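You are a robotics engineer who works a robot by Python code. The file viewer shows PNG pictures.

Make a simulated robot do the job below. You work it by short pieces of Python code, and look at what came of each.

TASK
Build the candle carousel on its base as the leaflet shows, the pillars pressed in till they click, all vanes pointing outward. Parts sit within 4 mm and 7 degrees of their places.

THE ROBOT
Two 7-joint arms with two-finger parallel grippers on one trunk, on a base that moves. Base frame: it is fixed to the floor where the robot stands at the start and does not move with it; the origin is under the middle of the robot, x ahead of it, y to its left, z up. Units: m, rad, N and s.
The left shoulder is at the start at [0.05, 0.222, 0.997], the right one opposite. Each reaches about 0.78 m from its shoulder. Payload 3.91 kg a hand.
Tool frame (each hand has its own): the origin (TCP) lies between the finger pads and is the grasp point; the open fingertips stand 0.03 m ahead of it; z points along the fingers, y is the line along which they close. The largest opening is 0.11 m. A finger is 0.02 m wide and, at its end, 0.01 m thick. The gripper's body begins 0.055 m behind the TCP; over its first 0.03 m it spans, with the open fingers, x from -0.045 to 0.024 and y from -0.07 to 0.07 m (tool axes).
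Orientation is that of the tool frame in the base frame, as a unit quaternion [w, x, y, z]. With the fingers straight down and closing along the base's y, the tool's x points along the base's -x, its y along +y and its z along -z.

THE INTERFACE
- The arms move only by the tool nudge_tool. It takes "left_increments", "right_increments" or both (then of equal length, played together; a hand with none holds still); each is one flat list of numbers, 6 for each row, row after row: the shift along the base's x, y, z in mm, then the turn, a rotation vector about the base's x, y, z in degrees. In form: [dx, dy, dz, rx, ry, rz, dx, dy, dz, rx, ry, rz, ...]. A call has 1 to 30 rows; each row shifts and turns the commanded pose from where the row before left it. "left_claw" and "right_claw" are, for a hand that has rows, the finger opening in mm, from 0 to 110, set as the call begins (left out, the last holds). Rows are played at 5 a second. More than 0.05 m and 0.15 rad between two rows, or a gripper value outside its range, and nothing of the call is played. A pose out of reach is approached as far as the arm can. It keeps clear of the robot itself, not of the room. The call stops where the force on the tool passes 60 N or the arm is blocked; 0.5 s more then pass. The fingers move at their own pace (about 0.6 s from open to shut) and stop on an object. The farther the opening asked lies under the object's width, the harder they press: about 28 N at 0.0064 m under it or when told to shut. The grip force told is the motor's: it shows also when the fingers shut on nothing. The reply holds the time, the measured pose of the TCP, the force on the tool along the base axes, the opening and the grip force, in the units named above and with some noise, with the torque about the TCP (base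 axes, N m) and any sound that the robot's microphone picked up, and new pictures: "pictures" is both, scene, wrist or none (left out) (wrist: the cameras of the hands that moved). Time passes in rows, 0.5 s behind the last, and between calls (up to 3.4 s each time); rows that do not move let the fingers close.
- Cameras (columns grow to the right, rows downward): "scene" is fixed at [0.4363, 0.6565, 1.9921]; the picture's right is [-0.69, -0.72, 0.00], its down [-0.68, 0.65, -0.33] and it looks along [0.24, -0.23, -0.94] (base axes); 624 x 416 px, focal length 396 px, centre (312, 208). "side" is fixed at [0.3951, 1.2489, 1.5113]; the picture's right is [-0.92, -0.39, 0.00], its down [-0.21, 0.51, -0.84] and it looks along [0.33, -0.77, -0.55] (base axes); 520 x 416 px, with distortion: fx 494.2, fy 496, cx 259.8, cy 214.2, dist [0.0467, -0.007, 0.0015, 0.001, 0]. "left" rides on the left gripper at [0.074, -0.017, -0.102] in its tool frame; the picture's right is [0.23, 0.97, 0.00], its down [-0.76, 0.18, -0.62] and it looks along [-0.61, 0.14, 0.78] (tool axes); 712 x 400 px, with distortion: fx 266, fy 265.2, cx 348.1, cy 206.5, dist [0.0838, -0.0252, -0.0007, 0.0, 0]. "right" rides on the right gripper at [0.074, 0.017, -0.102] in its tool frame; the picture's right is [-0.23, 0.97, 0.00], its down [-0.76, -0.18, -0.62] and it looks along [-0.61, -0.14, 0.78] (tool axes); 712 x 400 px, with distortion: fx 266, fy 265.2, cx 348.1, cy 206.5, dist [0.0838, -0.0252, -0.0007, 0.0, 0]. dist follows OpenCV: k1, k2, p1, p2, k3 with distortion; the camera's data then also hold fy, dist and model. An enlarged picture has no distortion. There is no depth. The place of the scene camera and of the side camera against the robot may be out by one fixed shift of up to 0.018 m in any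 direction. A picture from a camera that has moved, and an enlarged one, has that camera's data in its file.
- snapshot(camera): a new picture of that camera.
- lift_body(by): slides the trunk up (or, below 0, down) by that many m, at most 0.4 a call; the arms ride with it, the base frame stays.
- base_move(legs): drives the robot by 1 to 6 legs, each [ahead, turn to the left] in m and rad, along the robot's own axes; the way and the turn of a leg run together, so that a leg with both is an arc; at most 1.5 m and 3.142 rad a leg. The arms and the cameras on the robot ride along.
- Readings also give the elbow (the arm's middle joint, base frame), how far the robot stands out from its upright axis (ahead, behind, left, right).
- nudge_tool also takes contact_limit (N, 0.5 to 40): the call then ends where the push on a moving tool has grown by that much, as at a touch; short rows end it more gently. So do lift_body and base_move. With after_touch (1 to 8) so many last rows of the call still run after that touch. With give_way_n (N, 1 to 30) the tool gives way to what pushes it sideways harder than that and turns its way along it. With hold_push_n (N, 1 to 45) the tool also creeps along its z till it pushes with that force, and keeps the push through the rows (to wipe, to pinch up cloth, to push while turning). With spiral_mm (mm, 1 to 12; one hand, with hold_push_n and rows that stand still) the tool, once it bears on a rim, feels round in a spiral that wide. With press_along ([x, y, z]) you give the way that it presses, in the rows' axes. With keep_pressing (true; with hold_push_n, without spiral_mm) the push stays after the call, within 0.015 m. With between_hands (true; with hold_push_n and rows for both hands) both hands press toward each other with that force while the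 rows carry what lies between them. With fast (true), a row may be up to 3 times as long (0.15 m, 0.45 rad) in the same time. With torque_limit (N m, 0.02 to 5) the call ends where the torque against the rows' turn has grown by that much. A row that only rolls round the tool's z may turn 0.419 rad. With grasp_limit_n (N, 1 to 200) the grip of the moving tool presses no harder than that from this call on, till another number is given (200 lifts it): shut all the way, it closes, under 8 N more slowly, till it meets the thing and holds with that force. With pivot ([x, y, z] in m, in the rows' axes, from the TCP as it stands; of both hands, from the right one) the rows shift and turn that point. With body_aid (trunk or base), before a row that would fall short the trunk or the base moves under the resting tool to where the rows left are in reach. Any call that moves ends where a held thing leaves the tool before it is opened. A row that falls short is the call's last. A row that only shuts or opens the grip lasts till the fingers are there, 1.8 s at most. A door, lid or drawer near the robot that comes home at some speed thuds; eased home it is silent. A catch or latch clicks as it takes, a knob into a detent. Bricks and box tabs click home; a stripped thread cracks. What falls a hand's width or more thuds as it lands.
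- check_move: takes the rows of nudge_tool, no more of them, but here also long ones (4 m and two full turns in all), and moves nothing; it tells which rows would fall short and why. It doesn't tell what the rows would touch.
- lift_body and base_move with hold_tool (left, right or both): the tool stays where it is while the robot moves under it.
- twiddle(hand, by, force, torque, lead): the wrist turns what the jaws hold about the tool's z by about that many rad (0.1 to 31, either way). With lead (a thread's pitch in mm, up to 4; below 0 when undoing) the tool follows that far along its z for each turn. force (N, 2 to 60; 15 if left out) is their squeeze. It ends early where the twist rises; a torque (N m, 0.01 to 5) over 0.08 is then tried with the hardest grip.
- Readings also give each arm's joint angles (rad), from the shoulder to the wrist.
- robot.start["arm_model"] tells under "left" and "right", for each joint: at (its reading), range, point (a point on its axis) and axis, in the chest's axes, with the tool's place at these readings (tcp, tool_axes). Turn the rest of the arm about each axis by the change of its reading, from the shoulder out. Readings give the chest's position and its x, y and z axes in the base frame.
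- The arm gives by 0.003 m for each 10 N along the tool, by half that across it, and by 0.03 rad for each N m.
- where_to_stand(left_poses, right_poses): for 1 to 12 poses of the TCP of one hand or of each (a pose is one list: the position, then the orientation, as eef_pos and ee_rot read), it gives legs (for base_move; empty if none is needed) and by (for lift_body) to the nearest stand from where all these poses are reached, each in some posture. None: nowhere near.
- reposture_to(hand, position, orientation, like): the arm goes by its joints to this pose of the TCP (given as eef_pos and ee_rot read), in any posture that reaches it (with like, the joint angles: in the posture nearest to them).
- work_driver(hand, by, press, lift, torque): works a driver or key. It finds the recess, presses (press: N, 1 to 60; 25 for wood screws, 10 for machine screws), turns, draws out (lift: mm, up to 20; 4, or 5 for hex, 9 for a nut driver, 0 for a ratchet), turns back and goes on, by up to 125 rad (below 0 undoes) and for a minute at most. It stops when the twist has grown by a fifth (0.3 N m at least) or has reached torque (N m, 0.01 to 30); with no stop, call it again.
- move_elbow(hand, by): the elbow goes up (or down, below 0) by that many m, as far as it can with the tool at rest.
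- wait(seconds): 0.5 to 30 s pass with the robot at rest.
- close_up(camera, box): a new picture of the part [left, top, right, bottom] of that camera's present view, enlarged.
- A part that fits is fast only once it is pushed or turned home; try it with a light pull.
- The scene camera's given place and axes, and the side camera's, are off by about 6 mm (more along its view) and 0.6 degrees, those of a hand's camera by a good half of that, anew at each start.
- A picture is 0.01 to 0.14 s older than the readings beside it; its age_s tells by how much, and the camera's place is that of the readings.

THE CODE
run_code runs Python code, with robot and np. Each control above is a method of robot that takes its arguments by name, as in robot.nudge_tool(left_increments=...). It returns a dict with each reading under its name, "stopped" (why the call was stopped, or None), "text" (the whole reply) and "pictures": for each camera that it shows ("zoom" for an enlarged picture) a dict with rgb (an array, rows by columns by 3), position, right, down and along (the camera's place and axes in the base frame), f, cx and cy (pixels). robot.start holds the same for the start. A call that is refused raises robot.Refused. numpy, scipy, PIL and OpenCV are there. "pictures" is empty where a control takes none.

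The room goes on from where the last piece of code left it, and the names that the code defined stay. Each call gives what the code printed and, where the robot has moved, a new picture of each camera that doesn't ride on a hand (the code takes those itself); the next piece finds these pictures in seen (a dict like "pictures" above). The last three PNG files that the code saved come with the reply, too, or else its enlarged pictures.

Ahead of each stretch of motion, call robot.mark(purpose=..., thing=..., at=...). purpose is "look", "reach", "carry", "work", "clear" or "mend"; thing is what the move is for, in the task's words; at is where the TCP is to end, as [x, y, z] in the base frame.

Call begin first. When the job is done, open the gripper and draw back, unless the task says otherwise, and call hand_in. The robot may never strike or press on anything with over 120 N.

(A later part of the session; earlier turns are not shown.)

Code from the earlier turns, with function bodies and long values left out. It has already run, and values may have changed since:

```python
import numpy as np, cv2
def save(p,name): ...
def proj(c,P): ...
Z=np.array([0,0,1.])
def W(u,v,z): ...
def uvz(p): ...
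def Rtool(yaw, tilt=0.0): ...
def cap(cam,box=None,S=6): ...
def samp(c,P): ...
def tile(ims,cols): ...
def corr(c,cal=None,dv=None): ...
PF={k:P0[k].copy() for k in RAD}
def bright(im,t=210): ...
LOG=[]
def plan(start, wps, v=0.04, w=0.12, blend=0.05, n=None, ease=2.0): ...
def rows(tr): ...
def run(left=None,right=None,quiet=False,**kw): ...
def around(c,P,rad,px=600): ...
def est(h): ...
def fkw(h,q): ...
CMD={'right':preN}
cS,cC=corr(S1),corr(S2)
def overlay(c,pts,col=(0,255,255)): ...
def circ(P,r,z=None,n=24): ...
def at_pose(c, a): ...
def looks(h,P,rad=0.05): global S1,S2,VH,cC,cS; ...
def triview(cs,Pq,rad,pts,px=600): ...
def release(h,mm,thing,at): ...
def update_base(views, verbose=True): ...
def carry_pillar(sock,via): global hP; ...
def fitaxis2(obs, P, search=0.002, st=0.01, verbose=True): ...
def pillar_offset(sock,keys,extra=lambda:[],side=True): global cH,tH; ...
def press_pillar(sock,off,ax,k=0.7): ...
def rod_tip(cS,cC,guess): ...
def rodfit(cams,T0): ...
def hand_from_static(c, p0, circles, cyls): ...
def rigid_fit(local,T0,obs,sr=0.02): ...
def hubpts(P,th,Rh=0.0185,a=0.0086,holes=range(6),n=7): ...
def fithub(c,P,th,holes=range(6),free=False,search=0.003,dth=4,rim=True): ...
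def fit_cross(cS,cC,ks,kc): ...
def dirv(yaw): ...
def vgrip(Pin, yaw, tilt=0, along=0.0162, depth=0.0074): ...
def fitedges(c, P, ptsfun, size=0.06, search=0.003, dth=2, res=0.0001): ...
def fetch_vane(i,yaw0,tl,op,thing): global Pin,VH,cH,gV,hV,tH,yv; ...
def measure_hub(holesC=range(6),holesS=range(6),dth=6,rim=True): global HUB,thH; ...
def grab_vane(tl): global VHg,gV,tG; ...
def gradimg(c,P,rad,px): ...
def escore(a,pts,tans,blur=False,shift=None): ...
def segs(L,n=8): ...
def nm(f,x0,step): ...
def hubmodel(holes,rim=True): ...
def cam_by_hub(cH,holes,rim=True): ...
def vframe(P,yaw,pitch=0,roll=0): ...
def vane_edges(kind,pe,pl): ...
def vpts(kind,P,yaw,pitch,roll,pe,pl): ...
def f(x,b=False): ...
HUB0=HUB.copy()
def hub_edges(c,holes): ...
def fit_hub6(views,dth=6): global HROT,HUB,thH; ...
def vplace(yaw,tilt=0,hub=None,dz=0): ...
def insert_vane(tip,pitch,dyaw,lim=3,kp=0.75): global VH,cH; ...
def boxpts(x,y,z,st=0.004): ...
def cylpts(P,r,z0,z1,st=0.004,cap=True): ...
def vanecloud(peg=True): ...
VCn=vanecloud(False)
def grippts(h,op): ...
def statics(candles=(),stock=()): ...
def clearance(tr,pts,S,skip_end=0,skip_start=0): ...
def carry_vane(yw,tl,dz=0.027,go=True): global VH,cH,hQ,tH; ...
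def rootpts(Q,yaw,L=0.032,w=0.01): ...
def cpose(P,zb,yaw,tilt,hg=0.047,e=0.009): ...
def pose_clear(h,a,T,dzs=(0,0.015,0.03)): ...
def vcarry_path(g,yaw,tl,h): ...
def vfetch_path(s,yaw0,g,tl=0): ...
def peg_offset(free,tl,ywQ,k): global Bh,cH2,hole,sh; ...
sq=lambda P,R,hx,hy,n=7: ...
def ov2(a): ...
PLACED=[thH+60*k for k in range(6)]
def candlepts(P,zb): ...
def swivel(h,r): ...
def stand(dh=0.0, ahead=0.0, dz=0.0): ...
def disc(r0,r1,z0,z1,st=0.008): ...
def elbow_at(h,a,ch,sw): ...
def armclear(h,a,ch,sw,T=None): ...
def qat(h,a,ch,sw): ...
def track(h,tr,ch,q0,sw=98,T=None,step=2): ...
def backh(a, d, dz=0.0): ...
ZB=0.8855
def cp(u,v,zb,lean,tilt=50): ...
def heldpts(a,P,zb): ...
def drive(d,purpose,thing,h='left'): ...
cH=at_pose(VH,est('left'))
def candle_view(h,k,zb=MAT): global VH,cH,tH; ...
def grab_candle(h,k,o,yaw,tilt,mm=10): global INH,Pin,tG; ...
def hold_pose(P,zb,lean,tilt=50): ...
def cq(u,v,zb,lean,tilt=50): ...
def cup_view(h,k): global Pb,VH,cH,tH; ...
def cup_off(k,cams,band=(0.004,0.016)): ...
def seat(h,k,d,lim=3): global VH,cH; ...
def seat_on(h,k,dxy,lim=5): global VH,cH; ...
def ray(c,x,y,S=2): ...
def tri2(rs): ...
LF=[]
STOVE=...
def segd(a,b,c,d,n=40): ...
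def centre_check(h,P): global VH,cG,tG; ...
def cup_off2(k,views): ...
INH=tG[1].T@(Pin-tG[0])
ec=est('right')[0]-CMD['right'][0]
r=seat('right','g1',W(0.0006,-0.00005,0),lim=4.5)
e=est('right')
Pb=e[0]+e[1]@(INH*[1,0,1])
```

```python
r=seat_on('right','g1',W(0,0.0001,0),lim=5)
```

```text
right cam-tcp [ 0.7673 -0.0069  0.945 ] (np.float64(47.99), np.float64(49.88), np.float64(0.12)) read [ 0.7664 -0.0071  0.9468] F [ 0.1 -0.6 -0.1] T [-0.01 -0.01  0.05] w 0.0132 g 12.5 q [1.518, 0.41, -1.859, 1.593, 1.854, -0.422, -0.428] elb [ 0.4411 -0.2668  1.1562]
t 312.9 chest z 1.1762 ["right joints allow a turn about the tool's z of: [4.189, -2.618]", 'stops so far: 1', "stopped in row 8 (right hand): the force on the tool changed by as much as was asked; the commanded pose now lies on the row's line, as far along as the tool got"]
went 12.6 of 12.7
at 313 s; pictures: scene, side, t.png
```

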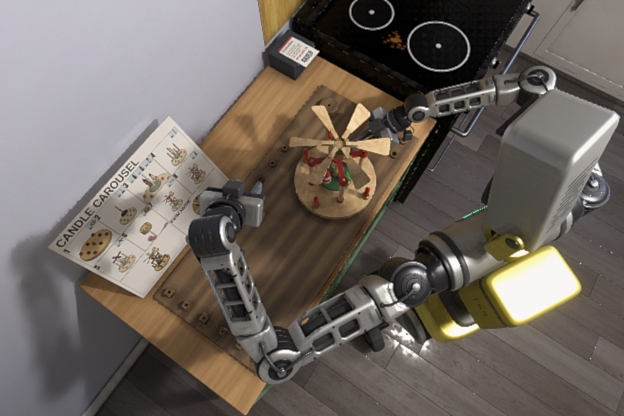

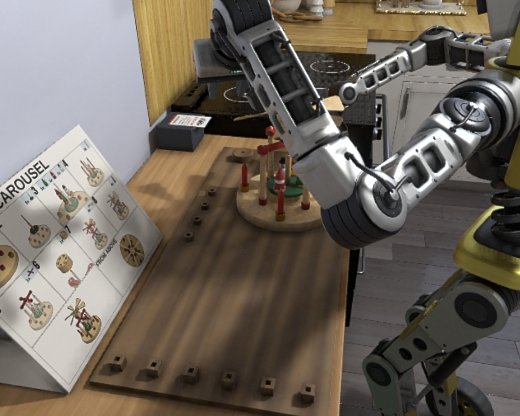

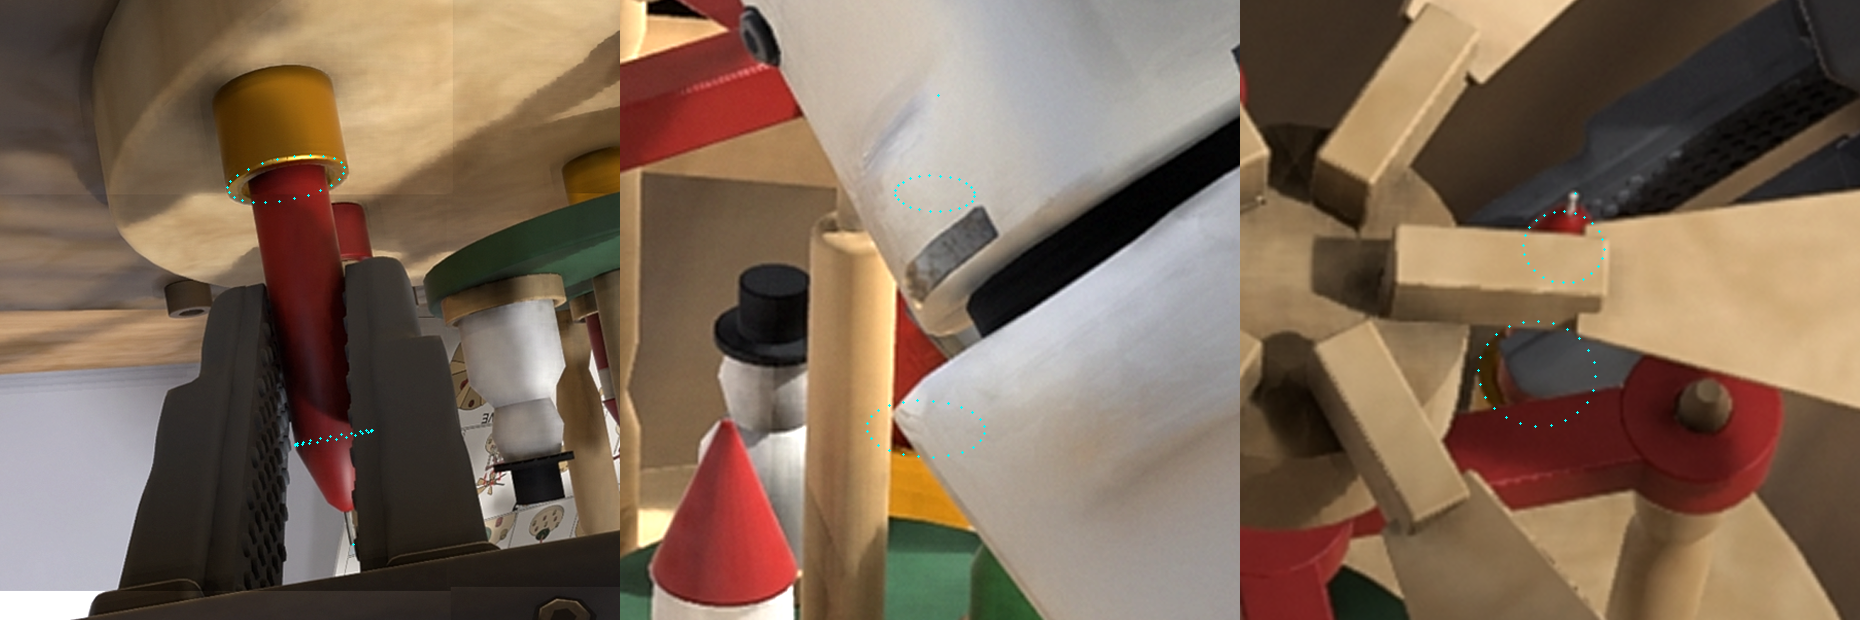

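```python
s=CMD['right'];pk=(W(0.645,-0.15,1.04),Rtool(52,46))
tr=plan(s,[backh(s,0.045,0.02),pk],v=0.036,w=0.12,blend=0.04)
S3=np.vstack([statics(candles=[PF[k] for k in('g1','g2','g3','g4')]),STOVE])
cl=clearance(tr,grippts('right',0.036),S3);print(len(tr),cl)
c=robot.check_move(right_increments=rows(tr))['text'];print(c)
assert 'every row' in c and cl[1]>8
release('right',36,'candle',pk[0])
r=run(right=tr);CMD['right']=pk
VH=cap('right',[130,0,560,400],4);cH=at_pose(VH,est('right'));looks(None,PF['ctr']+0.1*Z,0.19)
wk=np.array([PF[k]*[1,1,0]+(ZB+0.082)*Z for k in('g1','g2','g3','g4')])
a=around(cH,PF['ctr']*[1,1,0]+0.99*Z,0.165,950);a['rgb']=bright(a['rgb']);b=around(cC,PF['ctr']*[1,1,0]+0.99*Z,0.18,950);b['rgb']=bright(b['rgb'])
save(tile([np.array(overlay(a,wk))[::-1,::-1].copy(),overlay(b,wk)],2),'t.png')
```

```text
9 (array([11, 11, 20, 47, 78, 80, 80, 80]), 10.5)
every row is in reach
opened 0.036 None
right cam-tcp [ 0.6447 -0.1497  1.0386] (np.float64(52.1), np.float64(46.14), np.float64(-0.0)) read [ 0.645  -0.1491  1.0392] F [-0.2 -0.5  0.1] T [0.   0.02 0.03] w 0.036 g 0.0 q [1.635, 0.995, -1.676, 1.871, 2.129, -0.871, -0.794] elb [ 0.2818 -0.3346  1.1882]
t 315.5 chest z 1.1789 ["right joints allow a turn about the tool's z of: [4.189, -2.269]", 'stops so far: 1']
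at 316 s; pictures: scene, side, t.png
```

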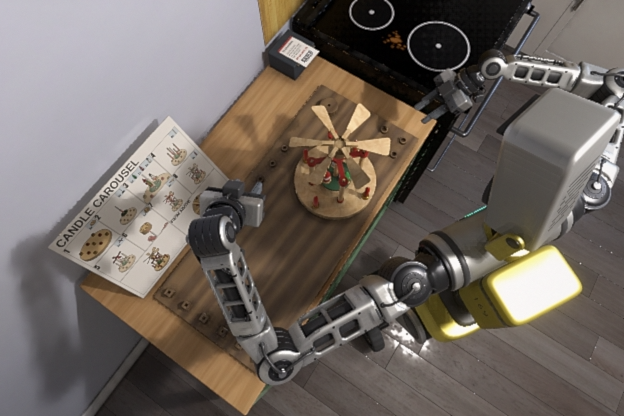

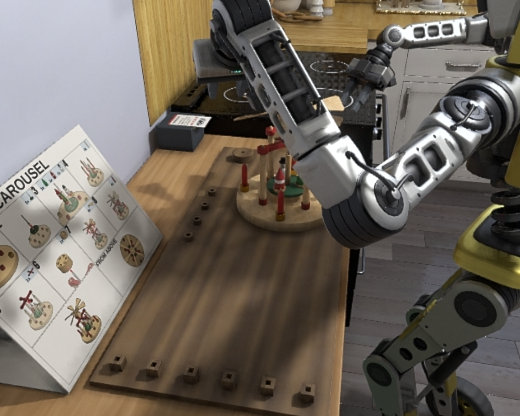

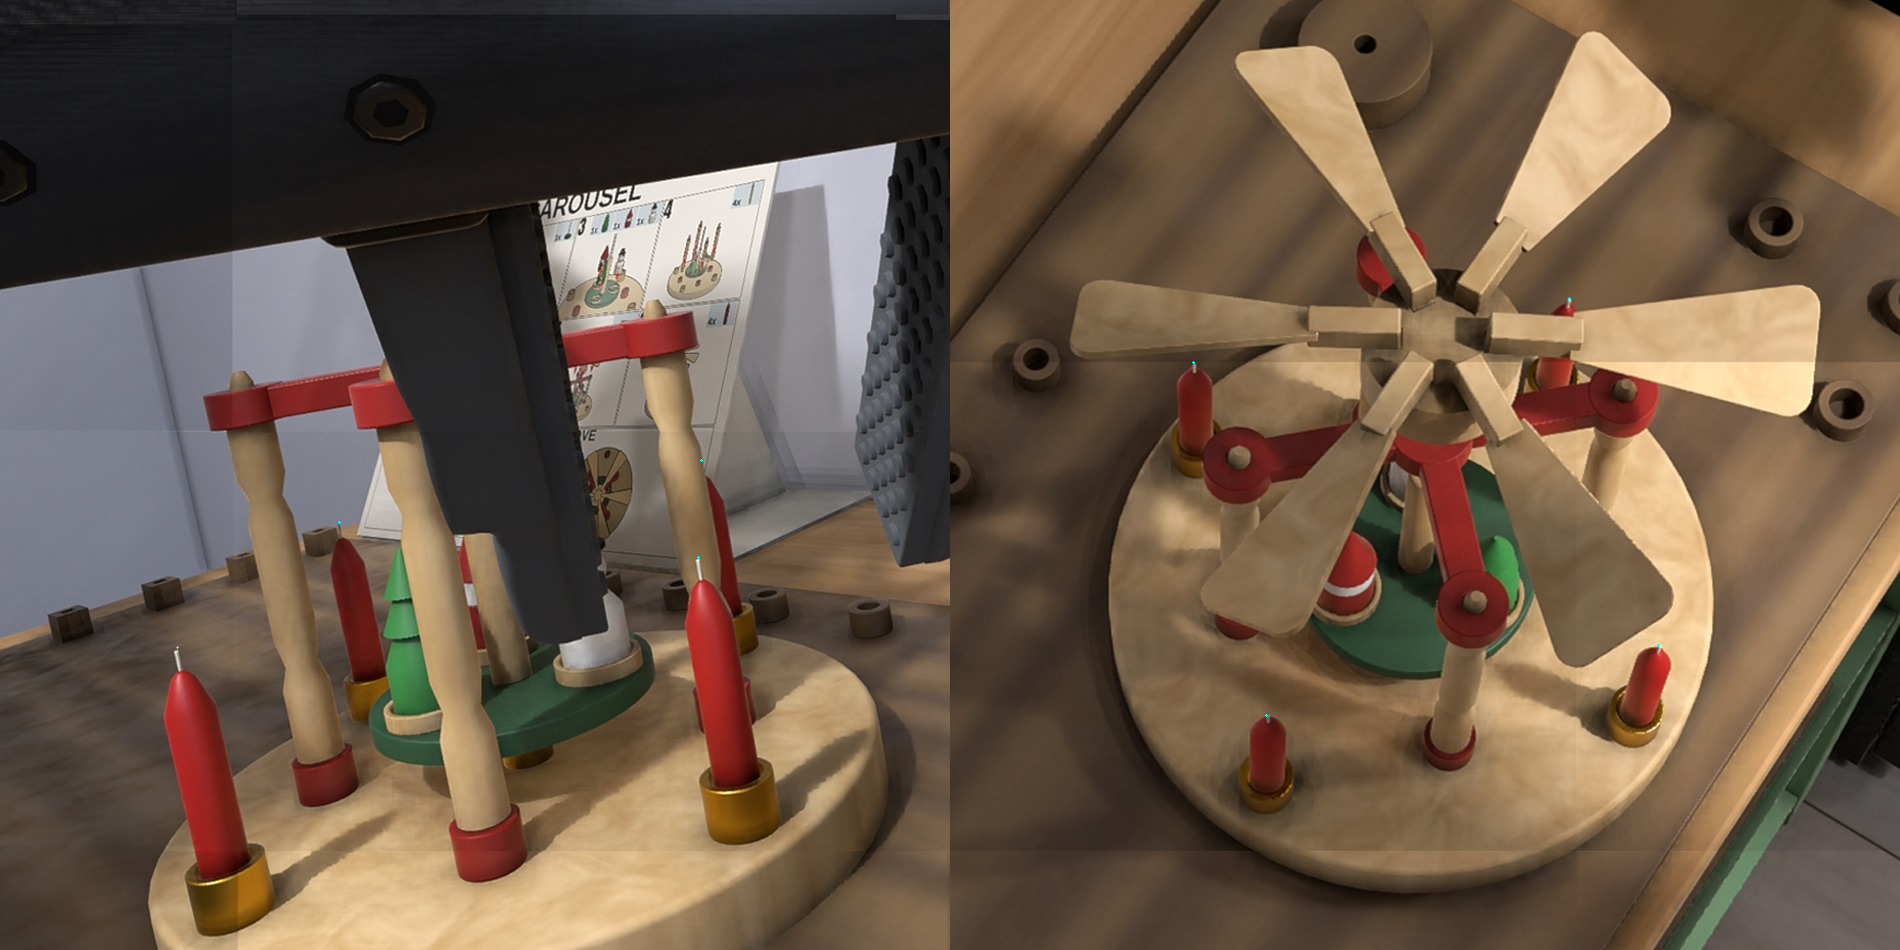

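```python
VL=cap('left',None,3);cL=at_pose(VL,est('left'))
a=around(cL,PF['ctr']*[1,1,0]+1.03*Z,0.17,800);a['rgb']=bright(a['rgb'])
Ls=corr(cap('side',[0,115,175,400],6))
uu=np.linspace(0,1,1100);vv=np.linspace(0,1,790)
P=(LF[1]+LF[2]-LF[0])[None,None]+uu[None,:,None]*(LF[0]-LF[2])+vv[:,None,None]*(LF[0]-LF[1])
im=samp(Ls,P).astype(np.uint8)
from PIL import Image
o=Image.new('RGB',(1900,800));o.paste(Image.fromarray(np.array(a['rgb'])[::-1,::-1].astype(np.uint8)),(0,0));o.paste(Image.fromarray(bright(im).astype(np.uint8)),(800,0));o.save('t.png')
```

```text
at 316 s; pictures: t.png
```

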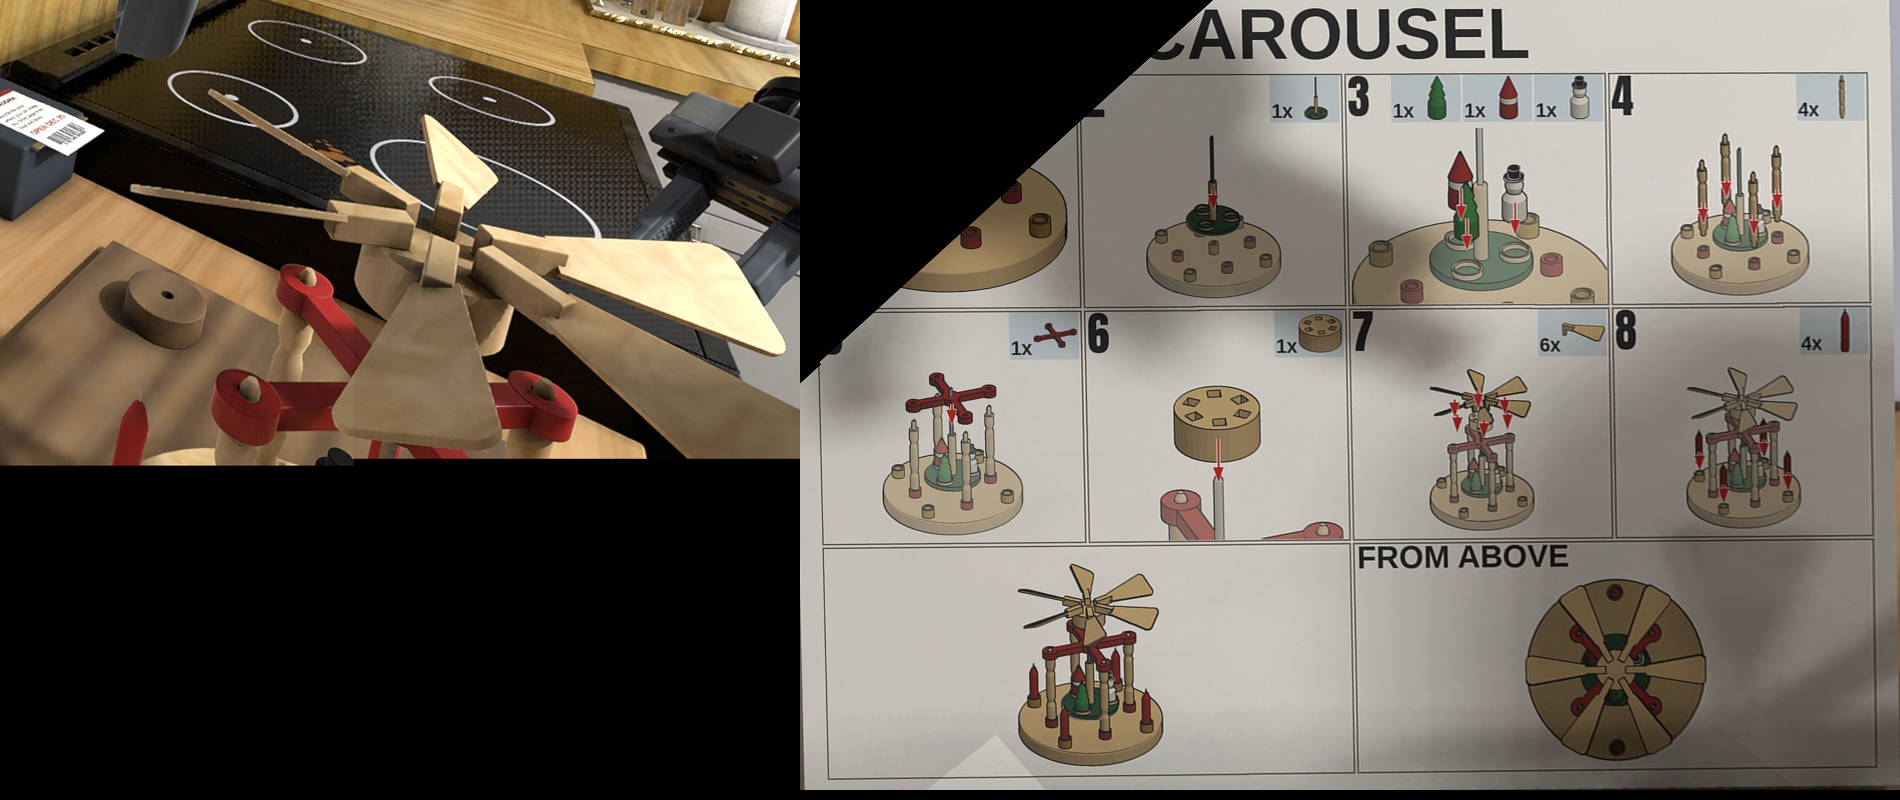

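```python
from scipy.spatial import ConvexHull
def rotor(c):
    o=[]
    for y in PLACED:
        P=HUB0+.0143*dirv(y)+.0105*Z+VCn@vframe(None,y).T;P=P[np.linalg.norm((P-HUB0)[:,:2],axis=1)>0.05]
        o.append(P[ConvexHull(proj(c,P)).vertices])
    return np.vstack(o)
a=around(cL,HUB0,0.15,950);a['rgb']=bright(a['rgb']);b=around(cC,HUB0,0.15,950);b['rgb']=bright(b['rgb'])
save(tile([np.array(overlay(a,rotor(a)))[::-1,::-1].copy(),overlay(b,rotor(b))],2),'t.png')
```

```text
at 316 s; pictures: t.png
```

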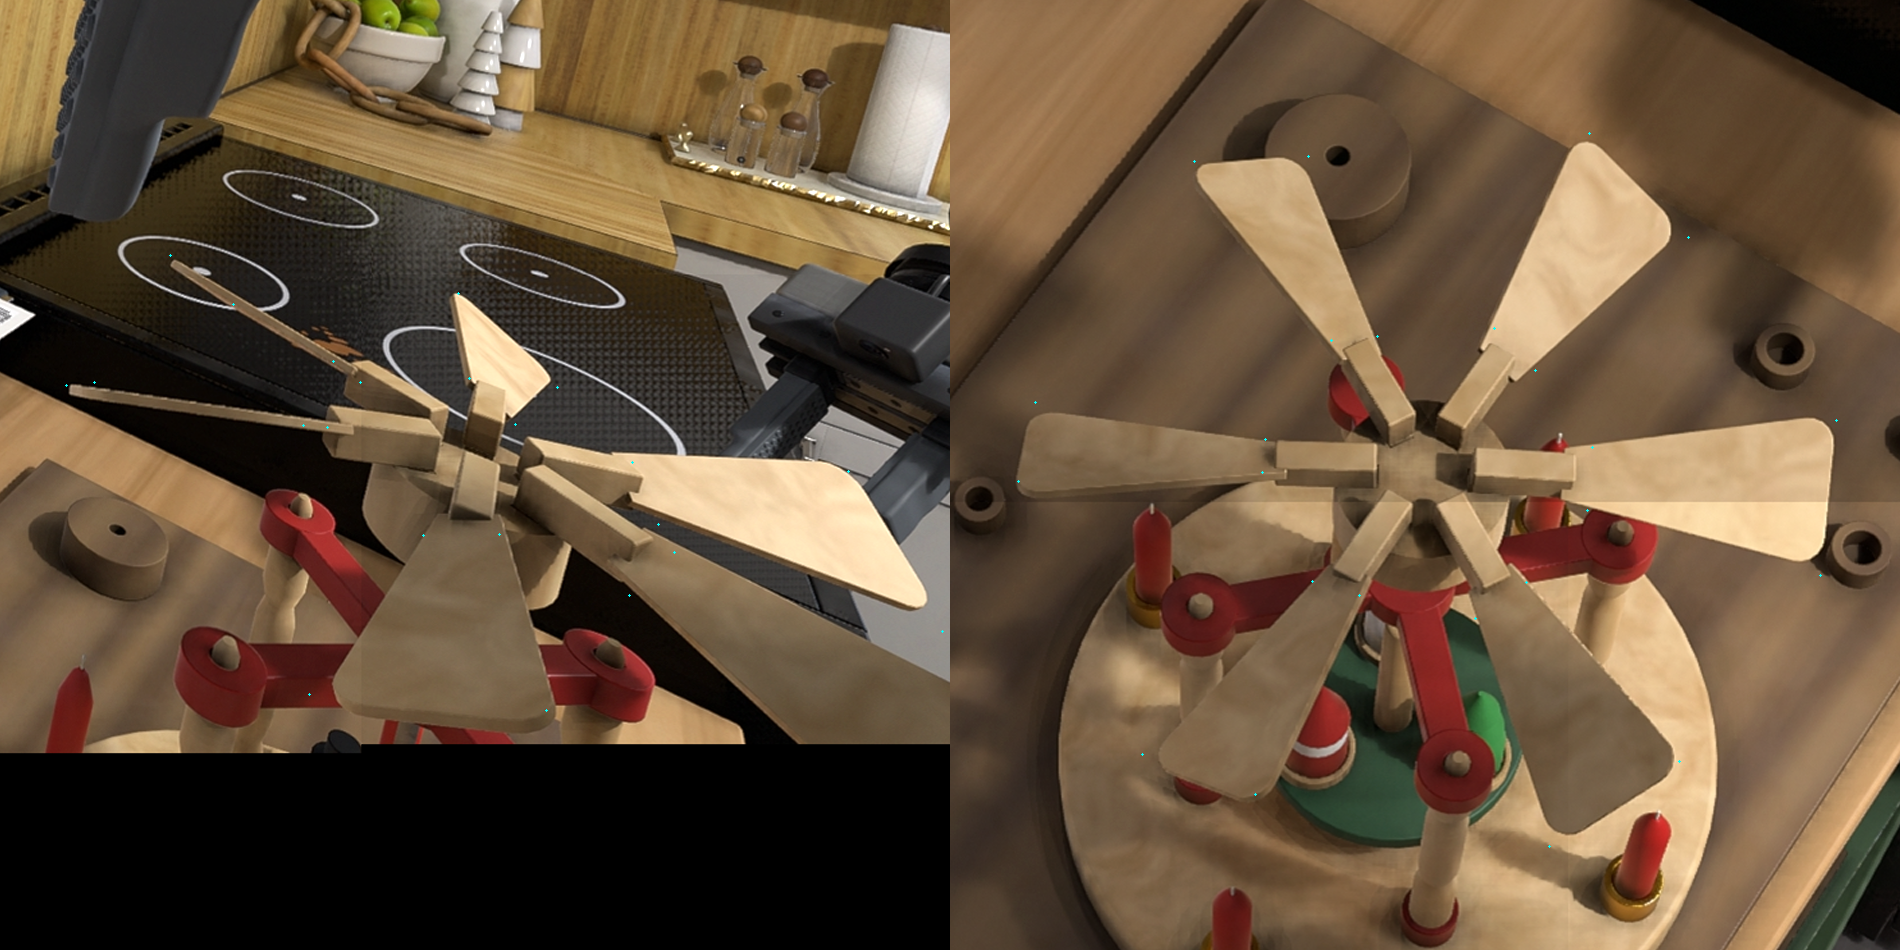

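Request:
hand_in()

```text
Handed in.
```

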